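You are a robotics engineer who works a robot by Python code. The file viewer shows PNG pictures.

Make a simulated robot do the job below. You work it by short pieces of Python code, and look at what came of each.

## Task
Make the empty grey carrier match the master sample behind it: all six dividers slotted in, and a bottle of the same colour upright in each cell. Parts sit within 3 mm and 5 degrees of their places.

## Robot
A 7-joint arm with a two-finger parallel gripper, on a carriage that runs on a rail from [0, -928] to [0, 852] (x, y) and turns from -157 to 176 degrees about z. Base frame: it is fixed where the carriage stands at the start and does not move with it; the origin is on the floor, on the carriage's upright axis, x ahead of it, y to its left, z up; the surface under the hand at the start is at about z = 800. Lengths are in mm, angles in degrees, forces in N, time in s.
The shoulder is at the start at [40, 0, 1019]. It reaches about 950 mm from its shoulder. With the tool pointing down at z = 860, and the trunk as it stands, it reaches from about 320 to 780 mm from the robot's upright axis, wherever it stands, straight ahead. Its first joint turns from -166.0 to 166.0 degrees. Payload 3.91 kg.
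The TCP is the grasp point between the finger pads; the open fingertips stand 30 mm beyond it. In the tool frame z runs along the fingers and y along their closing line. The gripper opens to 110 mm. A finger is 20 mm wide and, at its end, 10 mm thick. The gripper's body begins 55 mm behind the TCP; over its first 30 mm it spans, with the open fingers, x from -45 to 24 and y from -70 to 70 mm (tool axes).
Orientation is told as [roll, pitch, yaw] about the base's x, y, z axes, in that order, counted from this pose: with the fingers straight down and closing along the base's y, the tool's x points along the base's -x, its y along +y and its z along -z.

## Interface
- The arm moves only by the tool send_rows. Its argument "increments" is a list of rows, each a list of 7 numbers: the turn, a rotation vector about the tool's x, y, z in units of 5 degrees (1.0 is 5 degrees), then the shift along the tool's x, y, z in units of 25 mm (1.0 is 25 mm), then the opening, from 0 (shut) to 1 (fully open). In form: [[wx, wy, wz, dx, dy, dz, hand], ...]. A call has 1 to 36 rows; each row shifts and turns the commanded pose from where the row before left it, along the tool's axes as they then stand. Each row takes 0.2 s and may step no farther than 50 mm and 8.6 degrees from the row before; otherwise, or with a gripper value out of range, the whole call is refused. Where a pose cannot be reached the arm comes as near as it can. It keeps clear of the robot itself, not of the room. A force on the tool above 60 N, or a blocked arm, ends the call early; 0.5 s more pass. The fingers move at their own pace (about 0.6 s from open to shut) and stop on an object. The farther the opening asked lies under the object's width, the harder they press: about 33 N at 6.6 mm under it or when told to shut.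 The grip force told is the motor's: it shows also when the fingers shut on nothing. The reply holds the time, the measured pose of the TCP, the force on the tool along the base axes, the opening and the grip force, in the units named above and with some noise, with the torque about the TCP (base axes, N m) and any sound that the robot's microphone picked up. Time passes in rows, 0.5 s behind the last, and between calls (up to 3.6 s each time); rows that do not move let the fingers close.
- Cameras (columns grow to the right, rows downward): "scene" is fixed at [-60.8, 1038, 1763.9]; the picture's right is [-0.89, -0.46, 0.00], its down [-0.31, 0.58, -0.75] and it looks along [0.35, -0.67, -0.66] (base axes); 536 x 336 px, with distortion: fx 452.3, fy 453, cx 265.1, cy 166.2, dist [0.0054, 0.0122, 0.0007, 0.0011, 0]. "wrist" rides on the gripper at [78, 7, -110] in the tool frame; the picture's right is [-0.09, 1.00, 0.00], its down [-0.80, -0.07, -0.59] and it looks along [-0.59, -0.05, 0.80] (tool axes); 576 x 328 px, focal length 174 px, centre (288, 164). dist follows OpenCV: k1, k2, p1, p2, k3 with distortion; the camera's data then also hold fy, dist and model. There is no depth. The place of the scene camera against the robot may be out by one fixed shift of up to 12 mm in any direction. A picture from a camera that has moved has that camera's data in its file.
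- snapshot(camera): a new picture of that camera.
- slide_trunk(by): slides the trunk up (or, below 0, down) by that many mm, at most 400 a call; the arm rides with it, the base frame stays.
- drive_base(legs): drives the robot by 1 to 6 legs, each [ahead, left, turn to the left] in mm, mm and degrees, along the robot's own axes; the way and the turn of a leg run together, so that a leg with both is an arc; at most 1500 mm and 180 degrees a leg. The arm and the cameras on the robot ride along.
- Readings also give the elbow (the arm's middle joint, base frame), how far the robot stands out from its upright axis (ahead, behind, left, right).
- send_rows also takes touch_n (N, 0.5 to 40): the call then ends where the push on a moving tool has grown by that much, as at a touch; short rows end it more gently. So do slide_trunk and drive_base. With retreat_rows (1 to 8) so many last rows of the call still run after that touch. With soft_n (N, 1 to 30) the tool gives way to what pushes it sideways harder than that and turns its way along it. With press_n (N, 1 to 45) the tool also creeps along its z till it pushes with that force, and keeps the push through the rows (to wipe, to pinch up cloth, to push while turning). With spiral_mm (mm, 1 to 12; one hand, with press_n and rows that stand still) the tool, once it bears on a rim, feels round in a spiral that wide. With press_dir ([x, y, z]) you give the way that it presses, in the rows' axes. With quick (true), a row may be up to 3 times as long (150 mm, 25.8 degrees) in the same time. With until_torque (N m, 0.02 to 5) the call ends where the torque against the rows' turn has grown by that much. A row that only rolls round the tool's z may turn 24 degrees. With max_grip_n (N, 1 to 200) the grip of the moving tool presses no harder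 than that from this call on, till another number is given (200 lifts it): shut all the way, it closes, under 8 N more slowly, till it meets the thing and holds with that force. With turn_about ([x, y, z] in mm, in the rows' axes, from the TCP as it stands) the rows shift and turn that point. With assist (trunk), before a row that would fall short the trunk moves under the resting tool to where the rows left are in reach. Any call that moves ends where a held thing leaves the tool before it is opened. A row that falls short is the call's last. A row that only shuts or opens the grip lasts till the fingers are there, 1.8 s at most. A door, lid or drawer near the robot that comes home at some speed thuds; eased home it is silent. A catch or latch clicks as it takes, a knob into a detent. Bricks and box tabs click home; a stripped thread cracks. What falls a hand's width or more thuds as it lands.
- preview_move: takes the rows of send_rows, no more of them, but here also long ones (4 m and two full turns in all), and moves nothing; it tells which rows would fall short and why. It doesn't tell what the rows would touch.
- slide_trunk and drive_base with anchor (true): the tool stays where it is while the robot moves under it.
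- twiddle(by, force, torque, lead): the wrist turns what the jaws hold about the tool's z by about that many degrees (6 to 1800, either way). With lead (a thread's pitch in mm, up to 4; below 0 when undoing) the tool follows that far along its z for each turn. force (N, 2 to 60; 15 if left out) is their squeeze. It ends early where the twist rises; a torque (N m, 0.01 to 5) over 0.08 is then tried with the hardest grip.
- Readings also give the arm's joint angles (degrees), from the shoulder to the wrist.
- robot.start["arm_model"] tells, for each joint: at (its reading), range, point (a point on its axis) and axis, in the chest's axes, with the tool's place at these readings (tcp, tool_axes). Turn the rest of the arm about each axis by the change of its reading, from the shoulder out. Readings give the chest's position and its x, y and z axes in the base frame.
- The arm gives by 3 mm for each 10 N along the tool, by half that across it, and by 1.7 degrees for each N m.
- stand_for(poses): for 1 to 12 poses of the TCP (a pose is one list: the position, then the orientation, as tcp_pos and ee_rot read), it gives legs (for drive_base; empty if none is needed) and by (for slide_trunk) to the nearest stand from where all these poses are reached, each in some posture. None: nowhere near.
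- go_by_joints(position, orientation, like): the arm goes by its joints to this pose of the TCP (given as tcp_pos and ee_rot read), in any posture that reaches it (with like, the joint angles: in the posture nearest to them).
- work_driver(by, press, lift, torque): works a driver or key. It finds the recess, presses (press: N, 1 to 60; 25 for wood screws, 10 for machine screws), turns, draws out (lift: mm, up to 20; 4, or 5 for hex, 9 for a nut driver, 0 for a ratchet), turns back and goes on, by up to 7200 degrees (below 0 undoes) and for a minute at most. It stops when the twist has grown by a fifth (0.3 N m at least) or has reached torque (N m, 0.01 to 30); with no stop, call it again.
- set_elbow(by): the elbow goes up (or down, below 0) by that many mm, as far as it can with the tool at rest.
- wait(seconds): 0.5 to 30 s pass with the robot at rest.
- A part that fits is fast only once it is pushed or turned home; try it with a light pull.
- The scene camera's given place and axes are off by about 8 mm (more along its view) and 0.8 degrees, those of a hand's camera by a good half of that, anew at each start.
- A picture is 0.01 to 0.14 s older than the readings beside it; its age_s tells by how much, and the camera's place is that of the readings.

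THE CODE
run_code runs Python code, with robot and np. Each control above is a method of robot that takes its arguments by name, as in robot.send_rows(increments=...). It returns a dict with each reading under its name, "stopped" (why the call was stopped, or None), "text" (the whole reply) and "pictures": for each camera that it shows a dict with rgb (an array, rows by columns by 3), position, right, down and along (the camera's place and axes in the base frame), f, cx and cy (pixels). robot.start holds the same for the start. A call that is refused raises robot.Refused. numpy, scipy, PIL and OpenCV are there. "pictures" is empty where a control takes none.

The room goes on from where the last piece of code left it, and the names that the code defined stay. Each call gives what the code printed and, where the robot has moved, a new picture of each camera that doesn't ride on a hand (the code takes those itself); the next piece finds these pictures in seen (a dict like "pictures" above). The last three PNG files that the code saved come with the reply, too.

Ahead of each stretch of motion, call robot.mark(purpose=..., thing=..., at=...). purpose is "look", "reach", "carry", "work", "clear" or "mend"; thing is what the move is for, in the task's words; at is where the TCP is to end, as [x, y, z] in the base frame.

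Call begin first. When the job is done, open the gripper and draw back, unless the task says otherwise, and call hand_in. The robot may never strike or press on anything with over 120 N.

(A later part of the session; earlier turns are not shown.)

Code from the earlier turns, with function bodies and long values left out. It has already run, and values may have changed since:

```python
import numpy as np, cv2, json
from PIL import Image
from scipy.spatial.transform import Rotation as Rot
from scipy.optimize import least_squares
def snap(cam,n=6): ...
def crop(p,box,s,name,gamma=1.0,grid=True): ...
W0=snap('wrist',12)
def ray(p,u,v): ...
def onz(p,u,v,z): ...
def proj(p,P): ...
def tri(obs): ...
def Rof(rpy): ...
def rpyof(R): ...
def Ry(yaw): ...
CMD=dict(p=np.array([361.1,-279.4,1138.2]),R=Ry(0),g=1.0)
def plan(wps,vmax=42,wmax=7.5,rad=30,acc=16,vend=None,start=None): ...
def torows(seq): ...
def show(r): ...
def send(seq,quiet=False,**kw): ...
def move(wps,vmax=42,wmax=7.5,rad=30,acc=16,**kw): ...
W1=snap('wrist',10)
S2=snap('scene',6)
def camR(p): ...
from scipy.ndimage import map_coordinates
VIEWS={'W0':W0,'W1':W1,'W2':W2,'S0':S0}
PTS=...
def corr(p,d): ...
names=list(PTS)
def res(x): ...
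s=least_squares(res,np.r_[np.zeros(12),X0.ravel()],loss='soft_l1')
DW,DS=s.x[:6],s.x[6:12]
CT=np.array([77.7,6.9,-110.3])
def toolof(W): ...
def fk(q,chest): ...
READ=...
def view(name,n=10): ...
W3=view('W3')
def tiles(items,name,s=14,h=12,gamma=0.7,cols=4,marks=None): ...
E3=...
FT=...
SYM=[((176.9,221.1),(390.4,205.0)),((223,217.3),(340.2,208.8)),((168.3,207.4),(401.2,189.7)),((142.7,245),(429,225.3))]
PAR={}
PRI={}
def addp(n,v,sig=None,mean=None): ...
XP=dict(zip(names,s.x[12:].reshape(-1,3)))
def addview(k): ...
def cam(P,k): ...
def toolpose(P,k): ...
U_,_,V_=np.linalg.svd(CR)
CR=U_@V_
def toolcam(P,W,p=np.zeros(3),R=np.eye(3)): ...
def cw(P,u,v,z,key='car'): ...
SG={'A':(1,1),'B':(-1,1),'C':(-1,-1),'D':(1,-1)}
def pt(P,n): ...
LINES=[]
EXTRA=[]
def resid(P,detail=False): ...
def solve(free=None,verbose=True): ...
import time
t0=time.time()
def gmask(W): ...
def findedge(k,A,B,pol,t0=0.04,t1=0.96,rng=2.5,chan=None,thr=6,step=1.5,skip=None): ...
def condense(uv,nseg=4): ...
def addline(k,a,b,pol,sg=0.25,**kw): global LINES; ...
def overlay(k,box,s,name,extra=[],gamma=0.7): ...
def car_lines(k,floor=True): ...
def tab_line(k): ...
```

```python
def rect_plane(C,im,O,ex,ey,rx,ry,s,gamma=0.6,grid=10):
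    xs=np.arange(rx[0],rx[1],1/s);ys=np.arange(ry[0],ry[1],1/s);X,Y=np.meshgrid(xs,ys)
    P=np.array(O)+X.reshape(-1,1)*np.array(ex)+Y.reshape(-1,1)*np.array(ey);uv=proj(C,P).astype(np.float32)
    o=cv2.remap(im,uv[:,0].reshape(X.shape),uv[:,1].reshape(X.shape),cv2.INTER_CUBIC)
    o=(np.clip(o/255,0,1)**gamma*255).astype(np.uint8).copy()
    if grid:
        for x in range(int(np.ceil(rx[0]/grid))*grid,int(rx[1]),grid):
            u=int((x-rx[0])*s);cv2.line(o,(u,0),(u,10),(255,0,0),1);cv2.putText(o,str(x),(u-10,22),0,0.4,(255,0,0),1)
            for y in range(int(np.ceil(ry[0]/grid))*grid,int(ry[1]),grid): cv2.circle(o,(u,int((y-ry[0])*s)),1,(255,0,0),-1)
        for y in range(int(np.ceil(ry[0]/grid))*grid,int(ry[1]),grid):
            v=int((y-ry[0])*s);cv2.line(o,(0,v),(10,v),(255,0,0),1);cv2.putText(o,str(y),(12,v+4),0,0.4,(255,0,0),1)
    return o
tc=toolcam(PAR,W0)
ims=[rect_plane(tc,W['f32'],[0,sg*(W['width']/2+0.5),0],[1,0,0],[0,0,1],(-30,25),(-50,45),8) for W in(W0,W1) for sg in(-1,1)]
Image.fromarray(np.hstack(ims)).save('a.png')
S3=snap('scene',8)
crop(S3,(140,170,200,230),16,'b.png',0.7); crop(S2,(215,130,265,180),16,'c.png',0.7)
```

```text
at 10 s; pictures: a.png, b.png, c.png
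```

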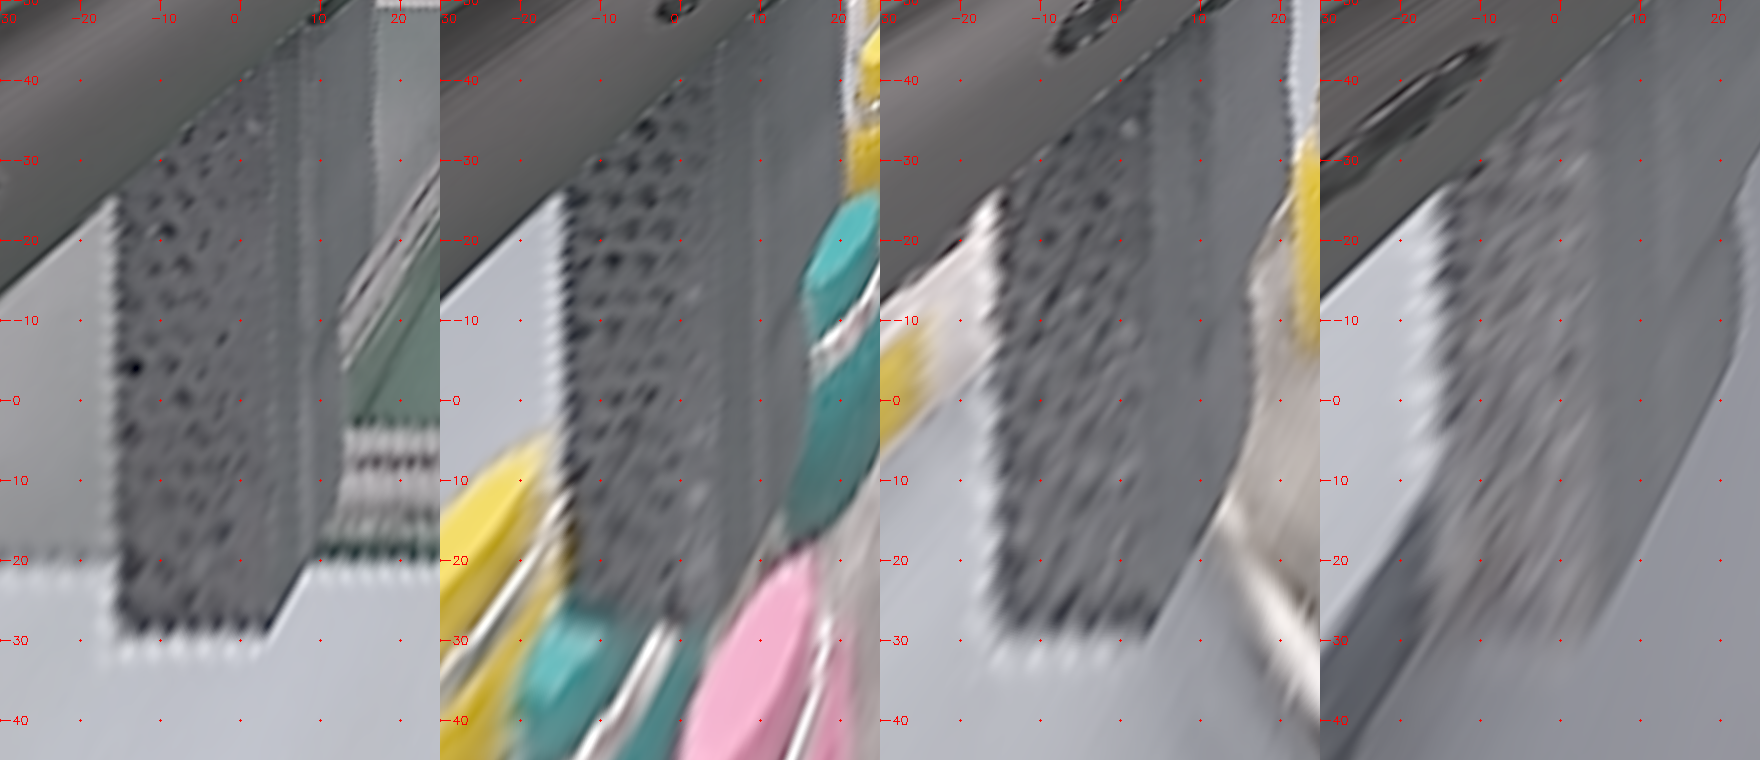

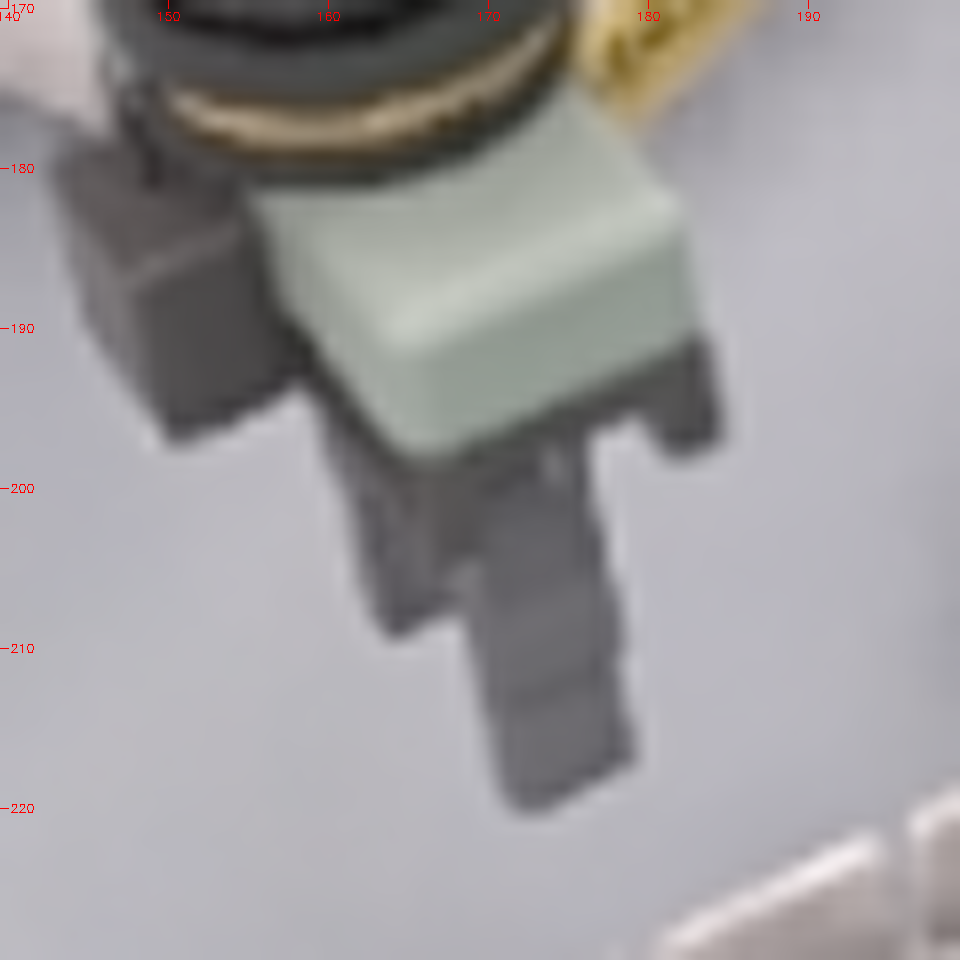

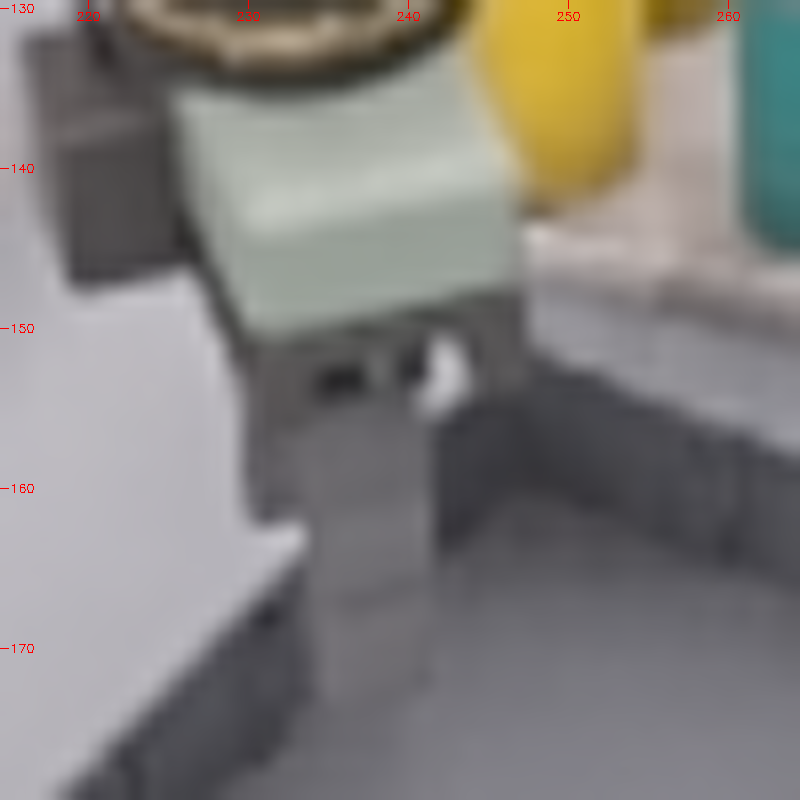

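```python
# pad far-edge and tip-edge measurements (fixed in the wrist picture)
tc=toolcam(PAR,W0); PADL=[]
def edge_tool(W,A,B,pol,rng=2.5):
    VIEWS['Stmp']=dict(W); VIEWS['Stmp'].update(tc); ds=PAR['ds'].copy(); PAR['ds']=np.zeros(6)
    uv=findedge('Stmp',np.array(A,float),np.array(B,float),pol,rng=rng,step=1); PAR['ds']=ds; del VIEWS['Stmp']; return condense(uv,2)
for k,sg,z1 in [('W0',-1,27),('W0',1,3),('W1',-1,27),('W1',1,3),('W3',-1,27),('W3',1,10)]:
    h=sg*(VIEWS[k]['width']/2+0.6)
    uv=edge_tool(VIEWS[k],[-15,h,-22],[-15,h,z1],[-1,0,0]); PADL.append((k,sg,'far',uv))
for k,sg in [('W0',-1),('W1',-1),('W3',-1)]:
    h=sg*(VIEWS[k]['width']/2+0.6)
    uv=edge_tool(VIEWS[k],[-14,h,29.5],[3,h,29.5],[0,0,1]); PADL.append((k,sg,'tip',uv))
addp('padw',19.5,1.0); addp('foc',[0,0,0],[1e-4,1e-4,1e-4])
def toolcam(P,W,p=np.zeros(3),R=np.eye(3)):
    d=P['dw']; Q=R@CR@Rot.from_rotvec(np.radians(d[:3])).as_matrix(); f=P['foc']
    return dict(position=p+R@(CT+CR@d[3:]),right=Q[:,0],down=Q[:,1],along=Q[:,2],f=W['f']*(1+f[0]/100),cx=W['cx']-0.5+f[1],cy=W['cy']-0.5+f[2])
def padres(P,C):
    tc=toolcam(P,W0);r={}
    for k,sg,w,uv in PADL:
        if uv is None: continue
        h=sg*(VIEWS[k]['width']/2+P['tip'][2]);xf=P['tip'][0]-P['padw'][0];zt=P['tip'][1]
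        A,B=proj(tc,[[xf,h,-20],[xf,h,30]] if w=='far' else [[-10,h,zt],[10,h,zt]]);d=(B-A)/np.linalg.norm(B-A)
        r['pad%s%d%s'%(k,sg,w)]=((uv-A)@np.array([-d[1],d[0]]))/0.3
    r['padc']=np.array([(P['tip'][0]-P['padw'][0]/2)/PADSIG[0]])
    return r
EXTRA[:]=[padres]; PRI['tip']=(np.array([10,30,0.]),np.array([20,0.7,0.7]))
def brief():
    r=resid(PAR,True); x=np.concatenate(list(r.values()))
    print({k:PAR[k].round(2).tolist() for k in['dw','foc','tip','padw','car','cdim','zt','wl','kl','zw','w1','tedge','vW0','vW1','vW2','vW3']},'chi2',(x**2).sum().round(1),'cam in tool',toolcam(PAR,W0)['position'])
    print('  ',{k:v.round(1).tolist() for k,v in r.items() if np.abs(v).max()>2})
import copy
for ps,fs in [(20,1e-4),(0.3,1e-4),(0.3,2),(20,2)]:
    PADSIG=[ps]; PRI['foc']=(np.zeros(3),np.array([fs,fs,fs])); solve(verbose=False); print('---',ps,fs); brief()
```

```text
--- 20 0.0001
{'dw': [0.28, 0.78, 0.74, 0.46, 1.47, -0.48], 'foc': [-0.0, 0.0, -0.0], 'tip': [2.67, 30.1, 0.74], 'padw': [19.31], 'car': [444.79, 197.58, -3.49], 'cdim': [71.0, 117.31, 2.3, 840.02, 803.19], 'zt': [797.0], 'wl': [114.81], 'kl': [67.59], 'zw': [859.6], 'w1': [502.39, 478.17, 62.43], 'tedge': [255.64, -0.39], 'vW0': [-0.0, -0.04, 0.13, -0.0, -0.16, 0.7], 'vW1': [-0.04, 0.05, -0.01, -0.1, -0.15, -0.86], 'vW2': [-0.04, -0.04, 0.09, 0.06, -0.36, -0.04], 'vW3': [0.02, -0.02, -0.04, 0.83, 0.15, 0.08]} chi2 111.8 cam in tool [  76.763    7.278 -111.558]
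   {}
--- 0.3 0.0001
{'dw': [0.21, 0.55, 0.84, 0.5, -4.07, -3.84], 'foc': [0.0, 0.0, -0.0], 'tip': [9.27, 30.08, 0.63], 'padw': [19.2], 'car': [440.11, 193.28, -3.73], 'cdim': [70.51, 116.34, 2.29, 841.32, 804.77], 'zt': [797.88], 'wl': [114.25], 'kl': [67.26], 'zw': [860.18], 'w1': [498.71, 472.25, 62.19], 'tedge': [251.33, -0.11], 'vW0': [0.01, -0.05, 0.08, 0.14, -0.3, 0.59], 'vW1': [-0.02, 0.04, -0.03, 0.81, -0.31, -0.98], 'vW2': [-0.02, -0.03, 0.05, 0.11, 0.11, 0.07], 'vW3': [0.01, 0.0, -0.06, 0.09, 0.27, 0.08]} chi2 146.4 cam in tool [  83.185    7.896 -110.971]
   {'priT0': [-2.2, 0.3], 'priY0': [-2.3, 0.2], 'priT1': [-2.0, 0.4], 'priY2': [-2.5, 0.4], 'priT3': [-2.1, 0.5], 'priY3': [-2.5, 0.4], 'priY4': [-2.7, 0.6]}
--- 0.3 2
{'dw': [0.16, 0.63, 0.83, 0.91, -4.35, -4.07], 'foc': [0.15, 0.74, -0.11], 'tip': [9.3, 30.07, 0.64], 'padw': [19.19], 'car': [440.54, 193.2, -3.72], 'cdim': [70.75, 116.5, 2.29, 840.7, 804.08], 'zt': [797.46], 'wl': [114.5], 'kl': [67.43], 'zw': [859.86], 'w1': [499.14, 472.45, 62.14], 'tedge': [251.52, -0.15], 'vW0': [-0.01, -0.05, 0.05, 0.05, -0.19, 0.57], 'vW1': [-0.04, 0.03, -0.04, 0.68, -0.28, -1.02], 'vW2': [-0.04, -0.04, 0.09, 0.18, 0.02, 0.01], 'vW3': [0.02, 0.01, -0.03, 0.15, 0.3, 0.15]} chi2 141.4 cam in tool [  83.513    8.331 -110.988]
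   {'priT0': [-2.1, 0.2], 'priY0': [-2.1, 0.2], 'priY2': [-2.3, 0.3], 'priY3': [-2.3, 0.3], 'priY4': [-2.5, 0.4]}
--- 20 2
{'dw': [0.42, 0.74, 0.75, 0.82, 1.52, 0.3], 'foc': [-0.43, 0.24, -0.43], 'tip': [2.58, 30.08, 0.75], 'padw': [19.39], 'car': [444.76, 197.45, -3.53], 'cdim': [71.09, 117.35, 2.3, 840.21, 803.4], 'zt': [797.11], 'wl': [114.86], 'kl': [67.62], 'zw': [859.76], 'w1': [502.61, 478.08, 62.36], 'tedge': [255.13, -0.34], 'vW0': [-0.02, -0.04, 0.11, 0.04, -0.2, 0.57], 'vW1': [-0.05, 0.06, -0.02, -0.11, -0.06, -0.92], 'vW2': [-0.04, -0.03, 0.09, -0.01, -0.39, 0.05], 'vW3': [0.02, -0.02, -0.03, 0.94, 0.14, 0.08]} chi2 111.0 cam in tool [  76.23     7.589 -110.957]
   {}
at 10 s; pictures: none, as the robot has not moved
```

```python
for k in list(PRI):
    if k[0] in 'PTY': PRI[k]=(PRI[k][0],np.array([200.,200.]))
    if k in ['w1','w2','k1','k2','k3','k4']: PRI[k]=(PRI[k][0],np.array([200.,200.,20]))
PRI['dw']=(np.zeros(6),np.array([.7]*3+[5.]*3))
for ps,fs in [(20,1e-4),(0.3,1e-4)]:
    PADSIG=[ps]; PRI['foc']=(np.zeros(3),np.array([fs,fs,fs])); PAR['foc'][:]=0; solve(verbose=False); print('---',ps,fs); brief()
for k in ['W0','W1','W2','W3']:
    p,R=toolpose(PAR,k); print(k,'fit',p.round(2),rpyof(R).round(2),'read',READ[k][:2],'cmd',READ[k][2],'cam',VIEWS[k]['tp'][0])
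```

```text
--- 20 0.0001
{'dw': [0.28, 0.6, 0.84, 0.54, -2.34, -3.38], 'foc': [-0.0, -0.0, 0.0], 'tip': [7.43, 30.09, 0.75], 'padw': [19.27], 'car': [440.74, 194.29, -3.71], 'cdim': [70.56, 116.49, 2.31, 841.74, 805.14], 'zt': [798.58], 'wl': [114.24], 'kl': [67.26], 'zw': [860.68], 'w1': [499.29, 473.41, 62.22], 'tedge': [251.94, -0.15], 'vW0': [0.01, -0.03, 0.08, -0.11, 0.18, 0.42], 'vW1': [-0.01, 0.03, -0.05, 0.2, -0.24, -0.92], 'vW2': [-0.01, -0.02, 0.05, -0.21, -0.05, 0.11], 'vW3': [0.01, 0.01, -0.05, 0.13, 0.12, 0.12]} chi2 86.0 cam in tool [  81.523    7.786 -111.63 ]
   {}
--- 0.3 0.0001
{'dw': [0.26, 0.52, 0.88, 0.58, -4.11, -4.56], 'foc': [-0.0, 0.0, 0.0], 'tip': [9.58, 30.08, 0.74], 'padw': [19.24], 'car': [439.15, 192.83, -3.8], 'cdim': [70.4, 116.17, 2.31, 842.25, 805.74], 'zt': [798.96], 'wl': [114.05], 'kl': [67.14], 'zw': [860.95], 'w1': [498.09, 471.4, 62.13], 'tedge': [250.44, -0.04], 'vW0': [0.01, -0.03, 0.07, -0.11, 0.13, 0.39], 'vW1': [-0.0, 0.03, -0.07, 0.44, -0.33, -0.94], 'vW2': [-0.0, -0.01, 0.03, -0.21, 0.08, 0.15], 'vW3': [0.01, 0.03, -0.06, -0.07, 0.13, 0.12]} chi2 87.3 cam in tool [  83.638    8.016 -111.527]
   {}
W0 fit [ 360.99 -279.27 1138.59] [ 0.01 -0.03  0.07] read ([360.5, -280, 1137.6], [0, 0.1, 0]) cmd [361.1, -279.4, 1138.2] cam [ 361.1 -279.4 1138.2]
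W1 fit [423.83  69.97 999.56] [ 0.14 -0.13 24.98] read ([425.2, 70.4, 1000.0], [0, -0.1, 24.9]) cmd [425, 70, 1000] cam [ 423.391   70.296 1000.503]
W2 fit [454.35 215.28 935.86] [ 0.13  0.11 45.16] read ([455.2, 215.8, 935.2], [0.2, 0.1, 45.1]) cmd [455, 215, 935] cam [454.559 215.207 935.716]
W3 fit [496.64 458.99 959.51] [ 0.31 -0.01 62.63] read ([497.0, 459.6, 957.7], [0.4, 0.1, 62.6]) cmd [498. 459. 958.] cam [496.714 458.852 959.391]
at 10 s; pictures: none, as the robot has not moved
```

```python
def carrect(k,z,s=5,ru=(-80,80),rv=(-125,125),gamma=0.55):
    a=np.radians(PAR['car'][2]); return rect_plane(cam(PAR,k),VIEWS[k]['f32'],cw(PAR,0,0,z),[np.cos(a),np.sin(a),0],[-np.sin(a),np.cos(a),0],ru,rv,s,gamma)
Image.fromarray(np.hstack([carrect('W2',839.5),carrect('W1',839.5)])).save('a.png')
def divrect(k,d,side,s=6,L=80):
    c=PAR[d];a=np.radians(c[2]);ex=np.array([np.cos(a),np.sin(a),0]);n=np.array([np.sin(a),-np.cos(a),0])
    return rect_plane(cam(PAR,k),VIEWS[k]['f32'],np.array([c[0],c[1],0])+n*1.5*side,ex,[0,0,-1],(-L,L),(-870,-795),s,0.55)
Image.fromarray(np.vstack([np.hstack([divrect('W3','k4',1,5),divrect('W3','k3',1,5)]),np.hstack([divrect('W1','k4',1,5),divrect('S0','k4',-1,5)])])).save('b.png')
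Image.fromarray(np.vstack([divrect('S0','w2',-1,6,130),divrect('S0','w1',-1,6,130),divrect('W1','w2',1,6,130)])).save('c.png')
```

```text
at 10 s; pictures: a.png, b.png, c.png
```

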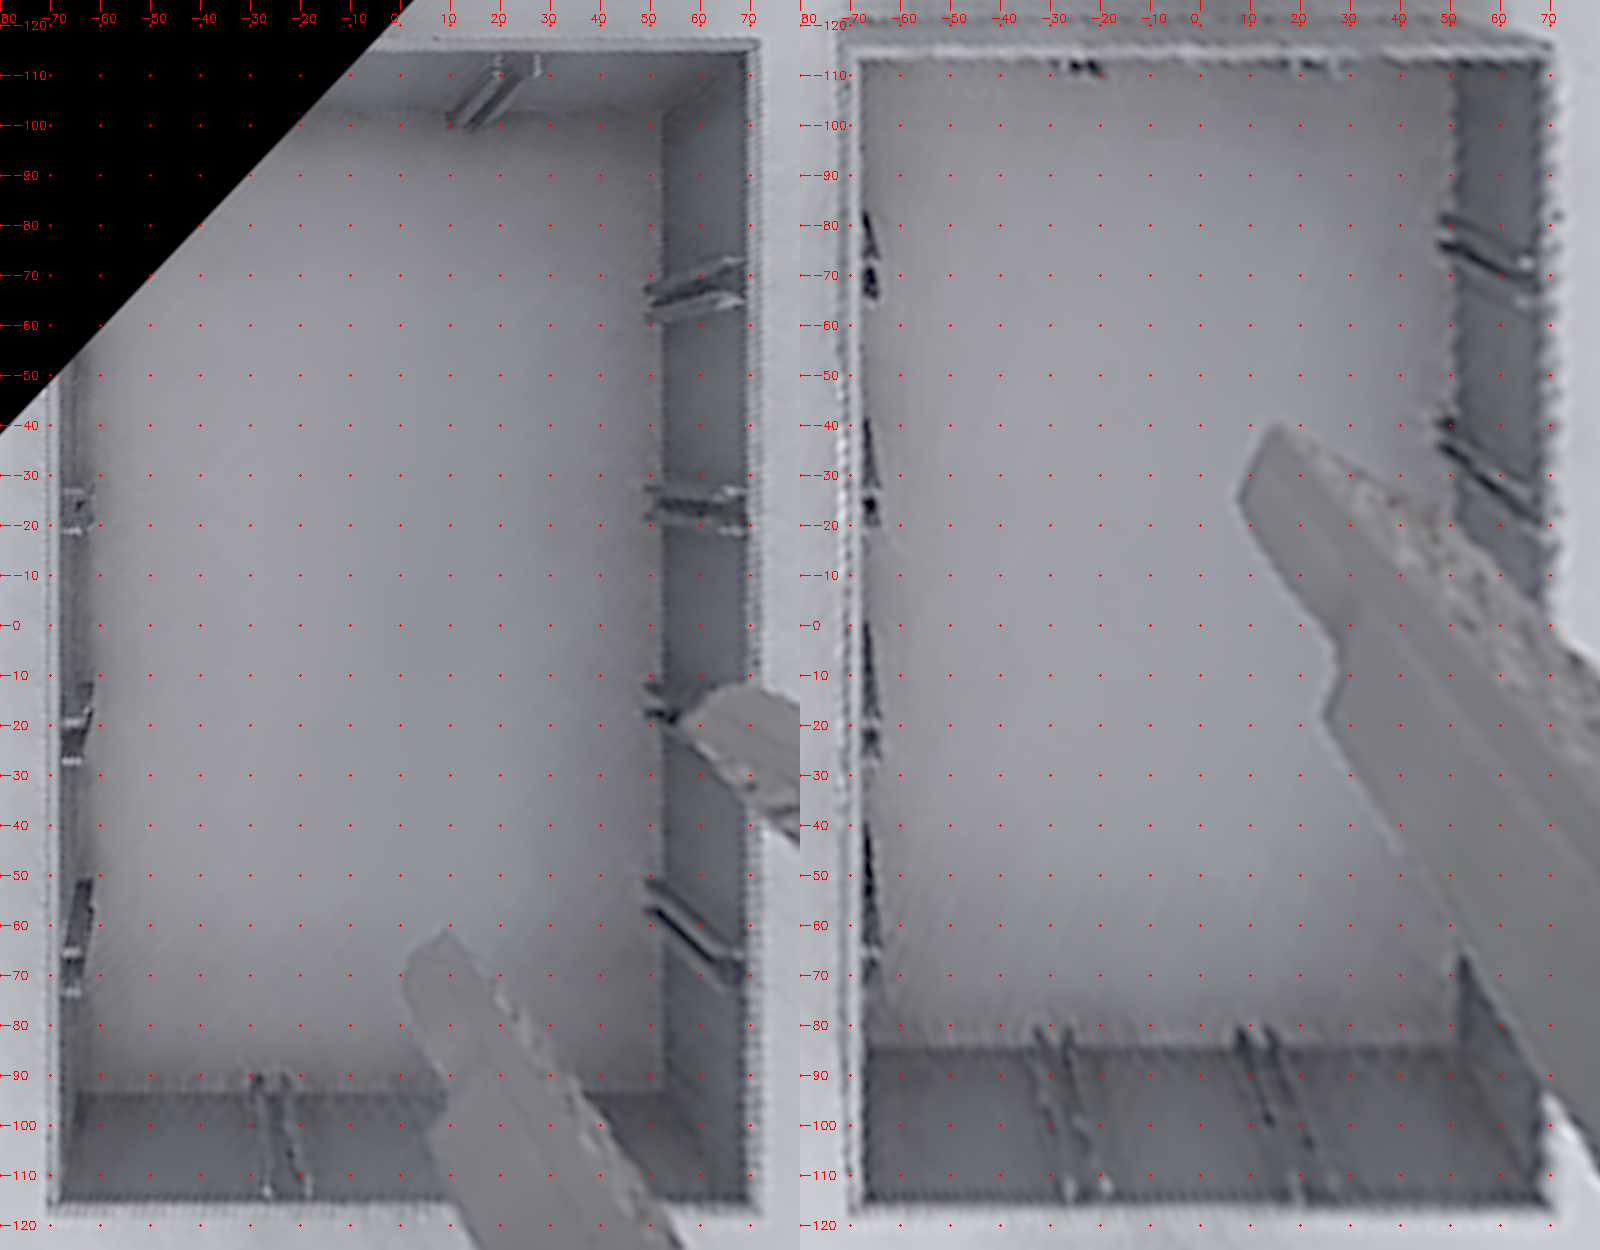

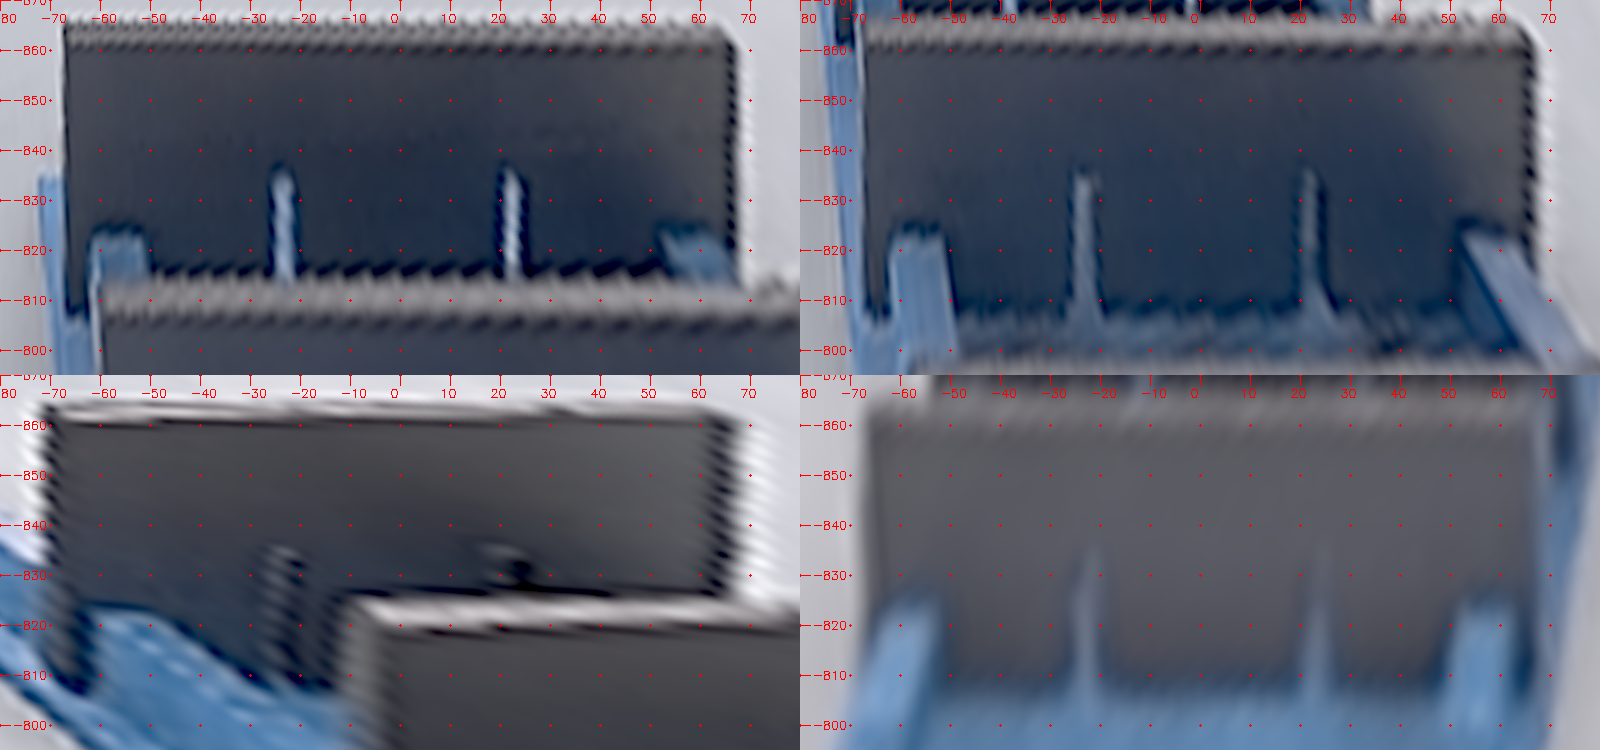

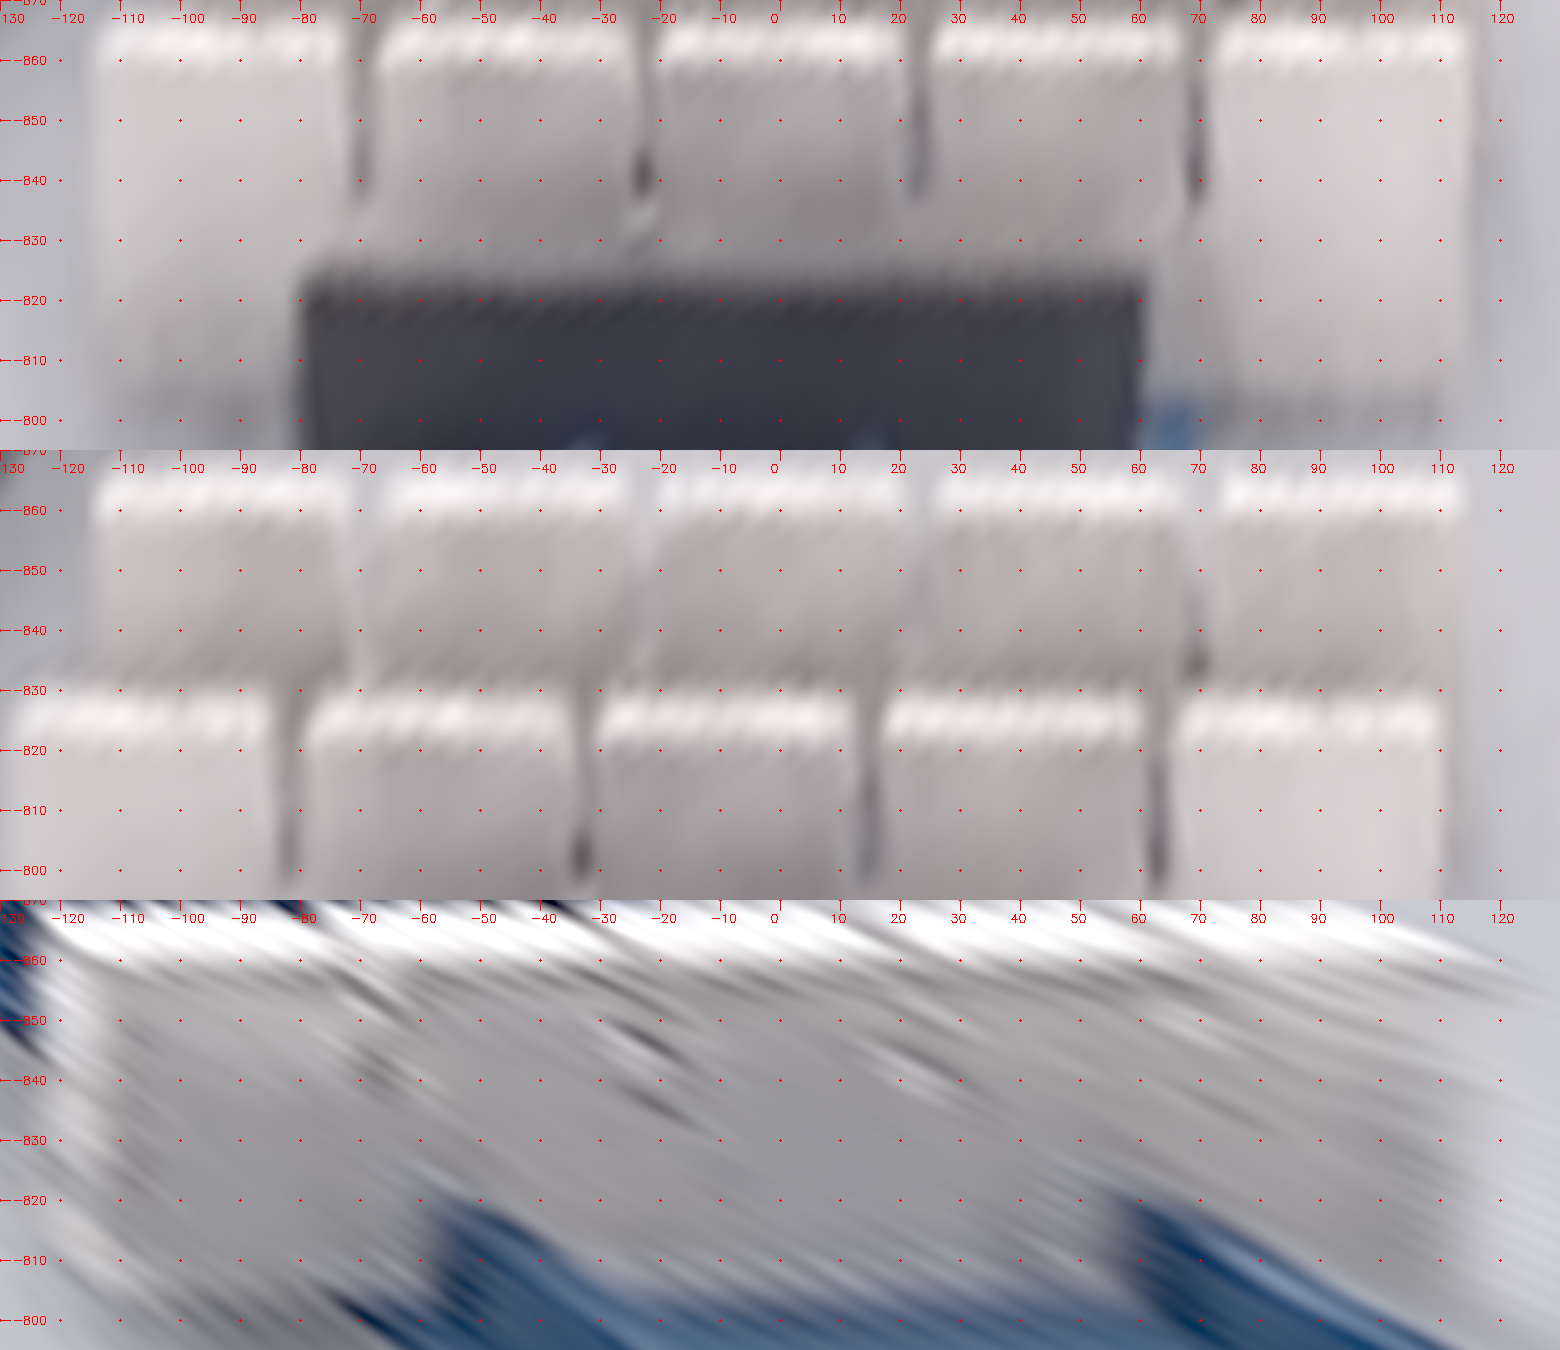

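```python
PITCH=46.2
c=PAR['w1']; tgt=np.array([c[0]+0.8,c[1],865.5])
robot.mark(purpose='reach',thing='first long white divider',at=tgt.round(1).tolist())
r=move([(tgt+[0,0,45],c[2],18),(tgt,c[2],18,22)],rad=20)
W4=view('W4')
crop(W4,(150,0,450,210),5,'a.png',0.8)
```

```text
t 11.4 pos [498.4, 472.3, 865.2] rot [0.1, 0.0, 62.2] F [0.7, -0.4, 0.2] T [-0.01, 0.0, 0.02] w 18.5 gf 0.1 stop None
    ["joints allow a turn about the tool's z of: [210.0, -180.0]"]
    cmd [498.892 471.398 865.5  ] [ 0.     0.    62.132] rows 6
W4 cam-derived [497.02 472.46 865.5 ] [ 0.13 -0.16 62.15]
at 11 s; pictures: scene, a.png
```

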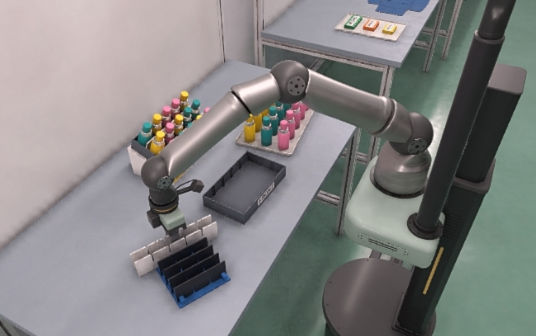

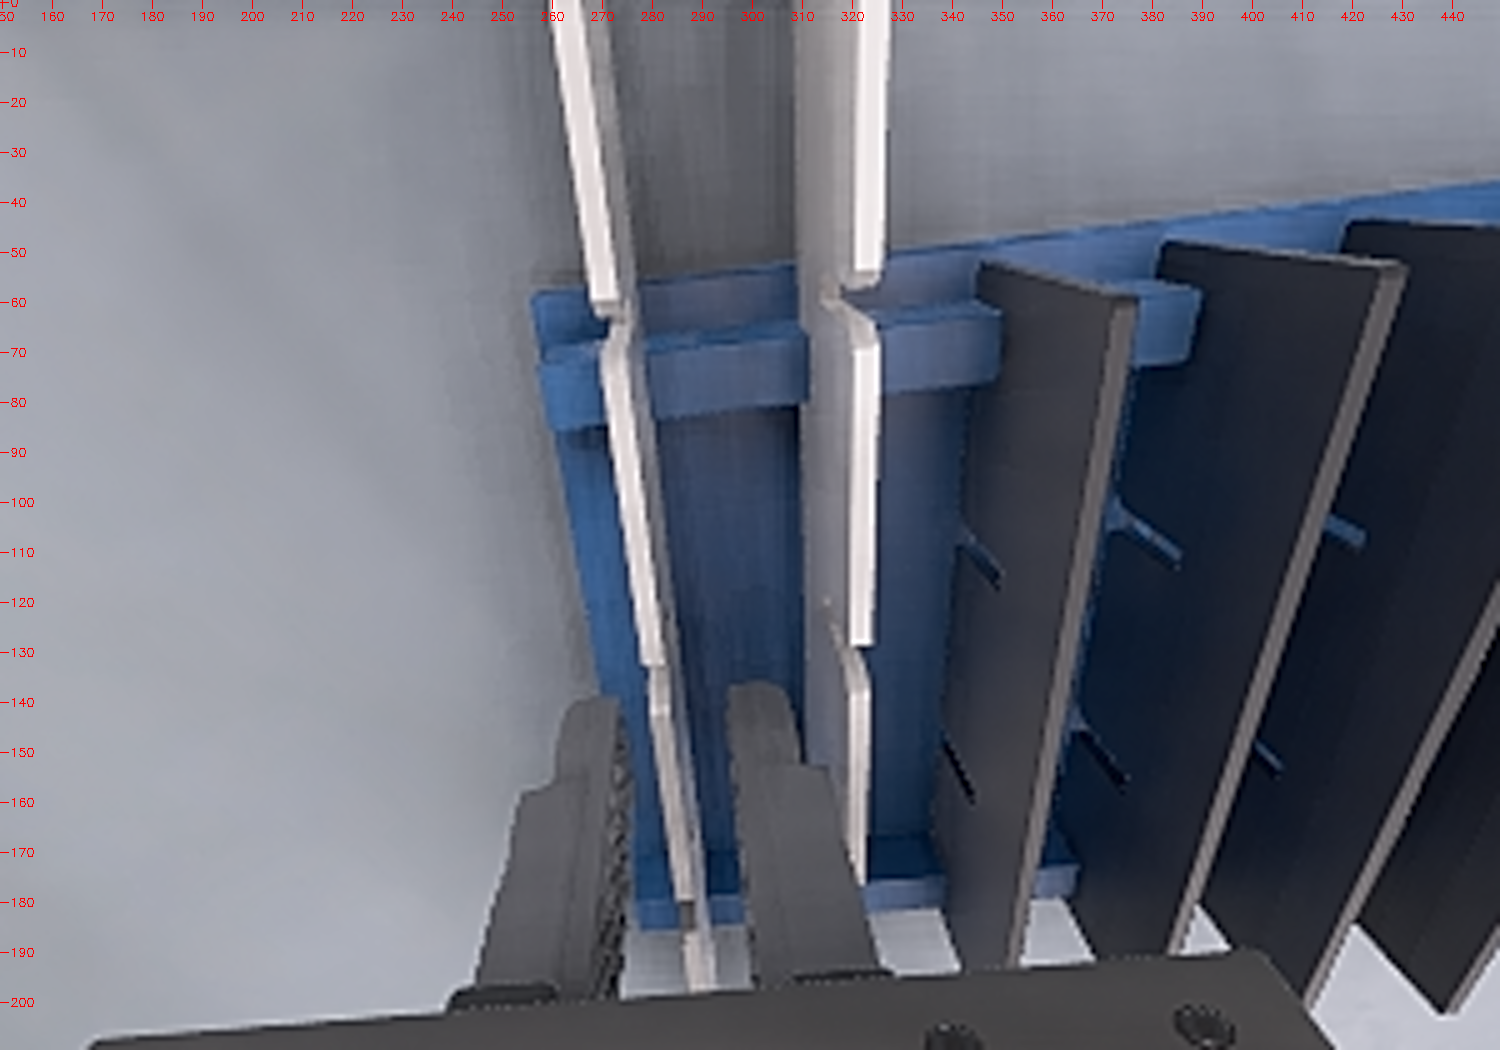

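```python
_pt0=pt
addp('pitch',46.2,1); addp('mouth',3.7,1.5)
def pt(P,n):
    if ':' in n:
        d,u,e=n.split(':');c=P[d];L=float(u)*P['pitch'][0]+float(e)*P['mouth'][0];a=np.radians(c[2])
        return np.array([c[0]+L*np.cos(a),c[1]+L*np.sin(a),P['z'+d[0]][0]])
    return _pt0(P,n)
addview('W4')
new={'w1:-1.5:-1':(270.5,60.0),'w1:-1.5:1':(272.6,68.8),'w1:-0.5:-1':(279.8,132.3),'w1:0.5:-1':(286.6,179.5),'w2:-1.5:-1':(323,53.8),'w2:-1.5:1':(322.7,68),'w2:-0.5:-1':(321.8,128.5),'w2:-0.5:1':(321.5,137.5),'w2:0.5:-1':(321.3,176.3),'k1n':(374.5,59),'k2n':(428.2,52.5)}
new3={'w1:-1.5:-1':(283,64.3),'w1:-0.5:-1':(287,107.5),'w1:0.5:-1':(290,140.5),'w2:-1.5:-1':(311.7,59.7),'w2:-1.5:1':(311.7,67),'w2:-0.5:-1':(311.8,104.5),'w2:-0.5:1':(311.8,110)}
tiles([(W4,uv) for uv in new.values()]+[(W3,uv) for uv in new3.values()],'a.png',cols=5,gamma=1.3)
crop(W4,(440,20,576,220),5,'b.png',0.8)
```

```text
at 11 s; pictures: a.png, b.png
```

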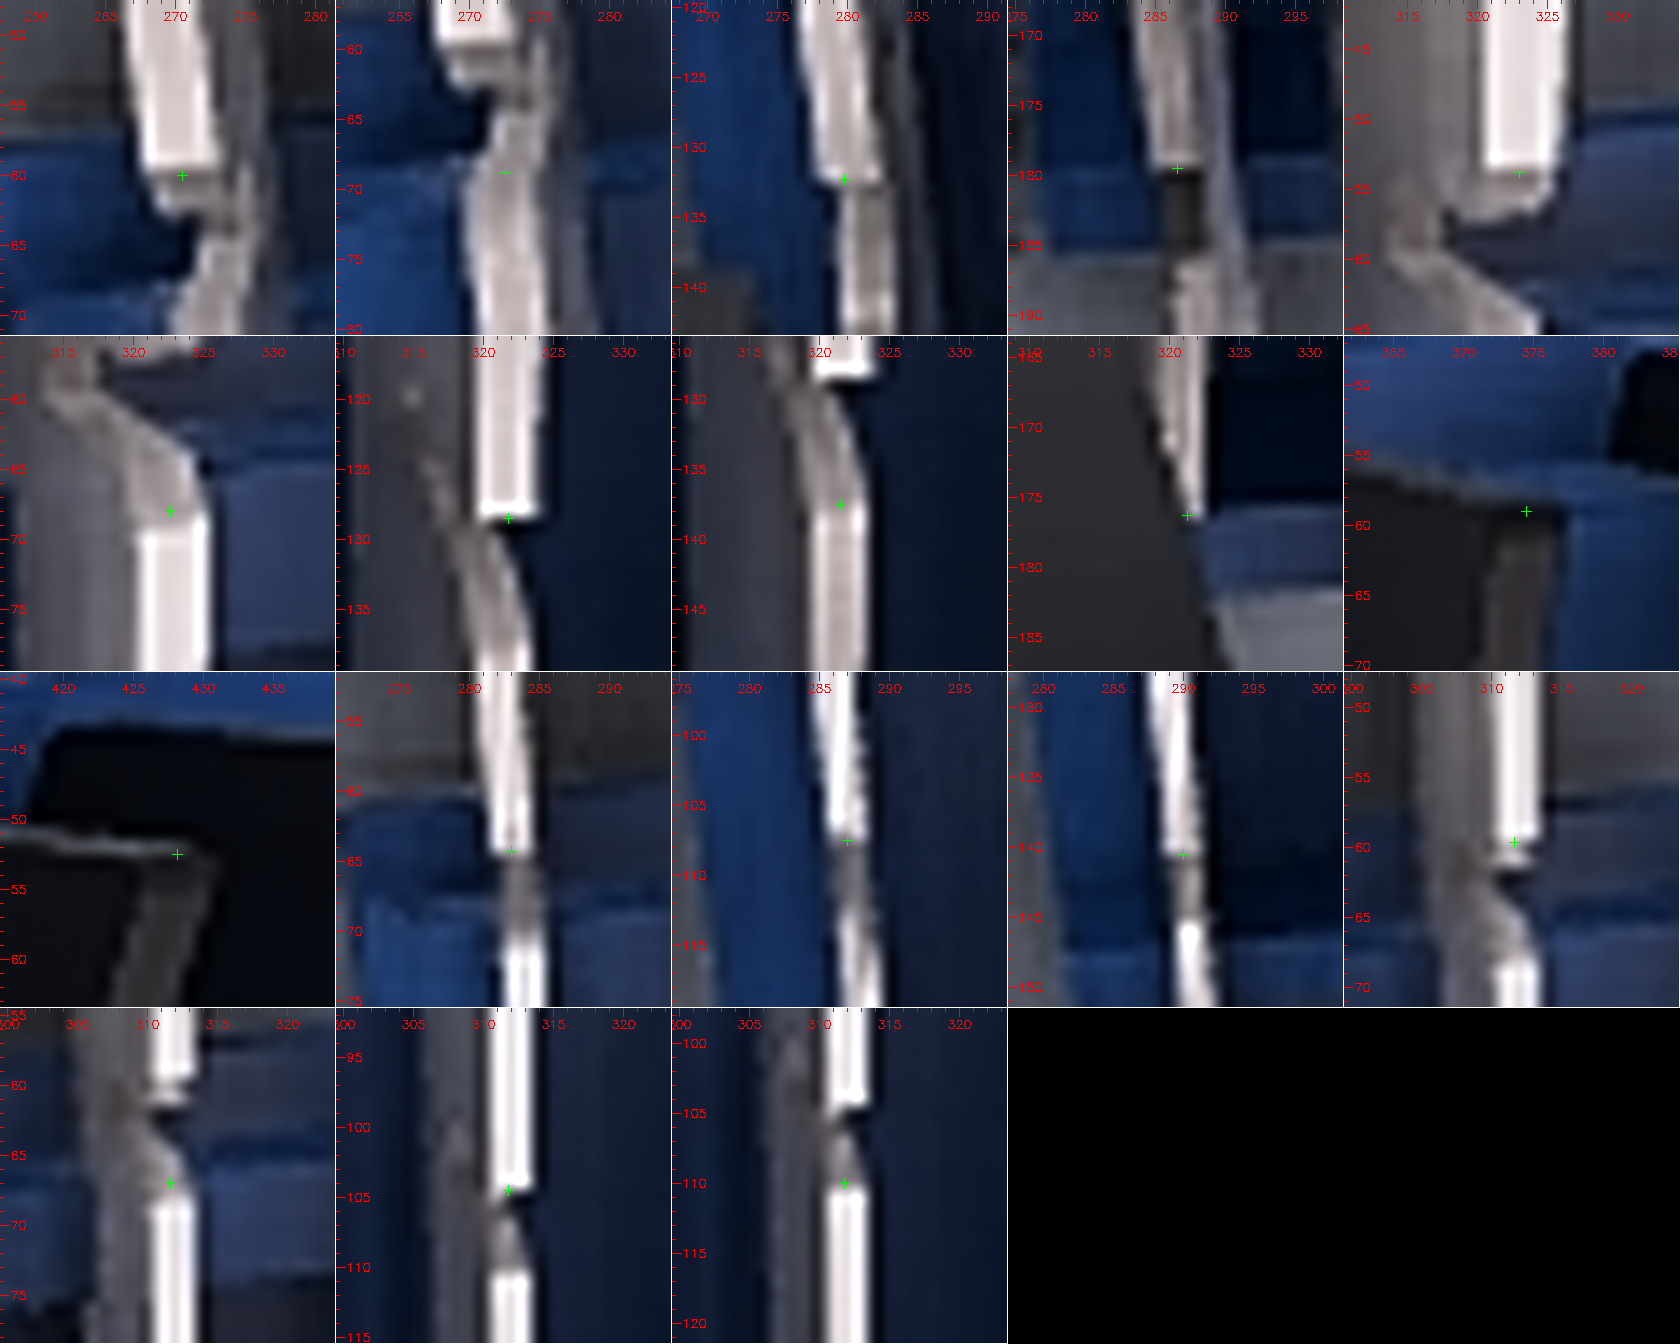

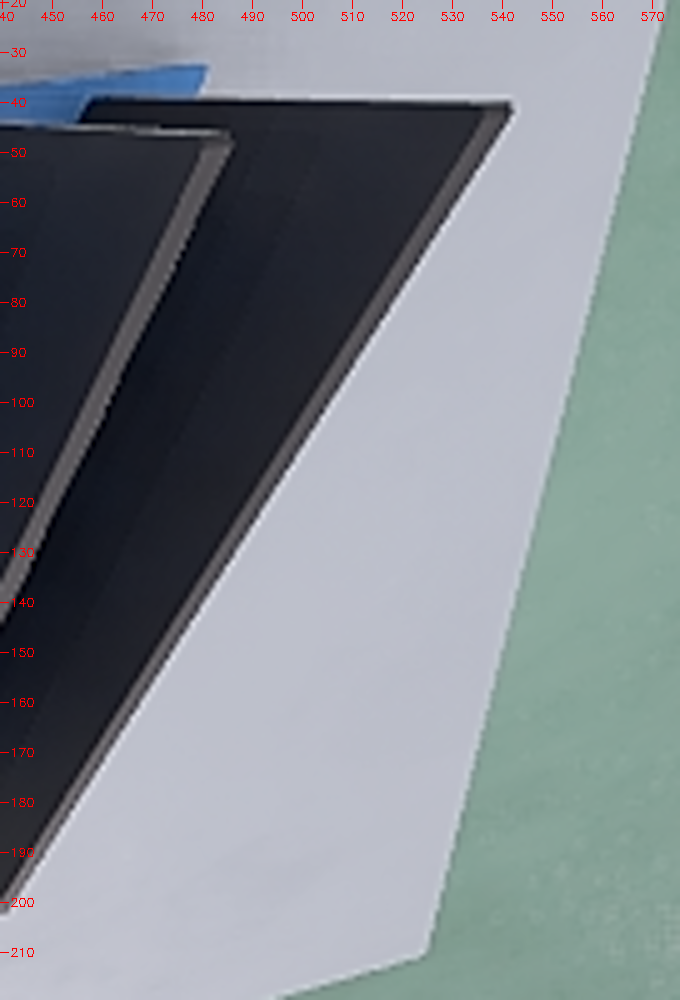

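```python
new={'w1:-1.5:-1':(270.4,59.6),'w1:-0.5:-1':(279.8,132.4),'w1:0.5:-1':(286.5,179.4),'w2:-1.5:-1':(323.2,53.6),'w2:-1.5:1':(322.8,68.8),'w2:-0.5:-1':(321.8,128.5),'w2:-0.5:1':(321.5,137.7),'k1n':(374.8,58.7),'k2n':(428.6,52.3),'k3n':(483.6,46.6),'k4n':(539.8,40.2),'k4f':(439.6,202.3)}
new3={'w1:-1.5:-1':(283,64.5),'w1:-1.5:1':(283.7,70.7),'w1:-0.5:-1':(287,107.5),'w1:0.5:-1':(290,140.5),'w1:0.5:1':(290.4,145.1),'w2:-1.5:-1':(311.8,59.6),'w2:-1.5:1':(311.8,67.7),'w2:-0.5:-1':(311.9,104.5),'w2:-0.5:1':(311.9,110.3)}
for k,uv in new.items(): PTS.setdefault(k,{})['W4']=uv
for k,uv in new3.items(): PTS.setdefault(k,{})['W3']=uv
tab_line('W4')
SD=solve(verbose=False); brief(); print(PAR['vW4'],PAR['pitch'],PAR['mouth'])
def intool(k,X):
    p,R=toolpose(PAR,k); return (np.atleast_2d(X)-p)@R
print(intool('W4',[pt(PAR,'w1n'),pt(PAR,'w1:0:0'),pt(PAR,'w1f')]))
p,R=toolpose(PAR,'W4');print(p,rpyof(R))
```

```text
{'dw': [0.26, 0.54, 0.87, 0.53, -4.12, -4.56], 'foc': [-0.0, 0.0, 0.0], 'tip': [9.57, 30.08, 0.74], 'padw': [19.24], 'car': [439.09, 192.88, -3.79], 'cdim': [70.4, 116.18, 2.3, 842.21, 805.7], 'zt': [798.69], 'wl': [113.97], 'kl': [67.1], 'zw': [860.98], 'w1': [497.91, 471.38, 62.16], 'tedge': [250.34, -0.07], 'vW0': [0.01, -0.03, 0.06, -0.1, 0.1, 0.38], 'vW1': [-0.01, 0.04, -0.06, 0.43, -0.32, -0.95], 'vW2': [0.0, -0.03, 0.03, -0.3, 0.11, 0.14], 'vW3': [0.01, 0.02, -0.06, -0.3, 0.11, 0.02]} chi2 114.0 cam in tool [  83.646    7.967 -111.522]
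   {'w1:-1.5:-1@W3': [0.2, -3.7]}
[0.003 0.018 0.012 0.304 0.021 0.119] [46.107] [3.718]
[[ 114.685   -1.041    4.326]
 [   0.715   -1.046    4.63 ]
 [-113.255   -1.051    4.934]]
[497.327 472.481 865.619] [ 0.149 -0.153 62.158]
at 11 s; pictures: none, as the robot has not moved
```

```python
del PTS['w1:-1.5:-1']['W3']
def grip(shift=(0,0,0),g=0.0,n=3,**kw):
    p=CMD['p']+CMD['R']@np.array(shift,float)
    return send([(p,CMD['R'],g/110.)]*n,**kw)
r=grip((0,-1.0,0))
W5=view('W5')
def tiltR(yaw,th): return Ry(yaw)@Rot.from_euler('y',th,degrees=True).as_matrix()
# th>0: tool +x end goes toward tool -z (up); far end (-x) low
print(tiltR(86.2,2.5)@np.array([-114,0,0]))
crop(W5,(220,0,350,210),5,'a.png',1.0)
assert 0.5<r['width']<5
yawW=PAR['car'][2]+90
tg=cw(PAR,23.1,-2,925)
robot.mark(purpose='carry',thing='first long white divider',at=cw(PAR,23.1,0,865).round(1).tolist())
p0=CMD['p'].copy()
r=move([(p0+[0,0,68],None,0,25),(tg,tiltR(yawW,2.5),0)],rad=35)
W6=view('W6')
crop(W6,(120,0,460,220),5,'b.png',0.7)
```

```text
t 12.1 pos [498.8, 471.4, 865.5] rot [0.1, -0.1, 62.1] F [0.5, -0.3, 0.5] T [0.02, 0.0, -0.01] w 2.1 gf 33.0 stop None
    ['mean force: [0.29, 0.05, 0.09]', "joints allow a turn about the tool's z of: [210.0, -180.0]"]
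    cmd [499.776 470.931 865.5  ] [ 0.     0.    62.132] rows 3
W5 cam-derived [498.38 471.11 865.67] [ 0.15 -0.14 62.22]
[  7.548 113.641  -4.973]
t 15.0 pos [461.6, 189.3, 925.8] rot [-0.3, 2.5, 86.3] F [0.1, -0.1, -0.6] T [0.0, -0.03, -0.01] w 2.1 gf 33.1 stop None
    ["joints allow a turn about the tool's z of: [290.0, -160.0]"]
    cmd [462.003 189.363 925.   ] [ 0.     2.5   86.212] rows 12
W6 cam-derived [460.28 188.16 925.58] [-0.17  2.47 86.32]
at 15 s; pictures: scene, a.png, b.png
```

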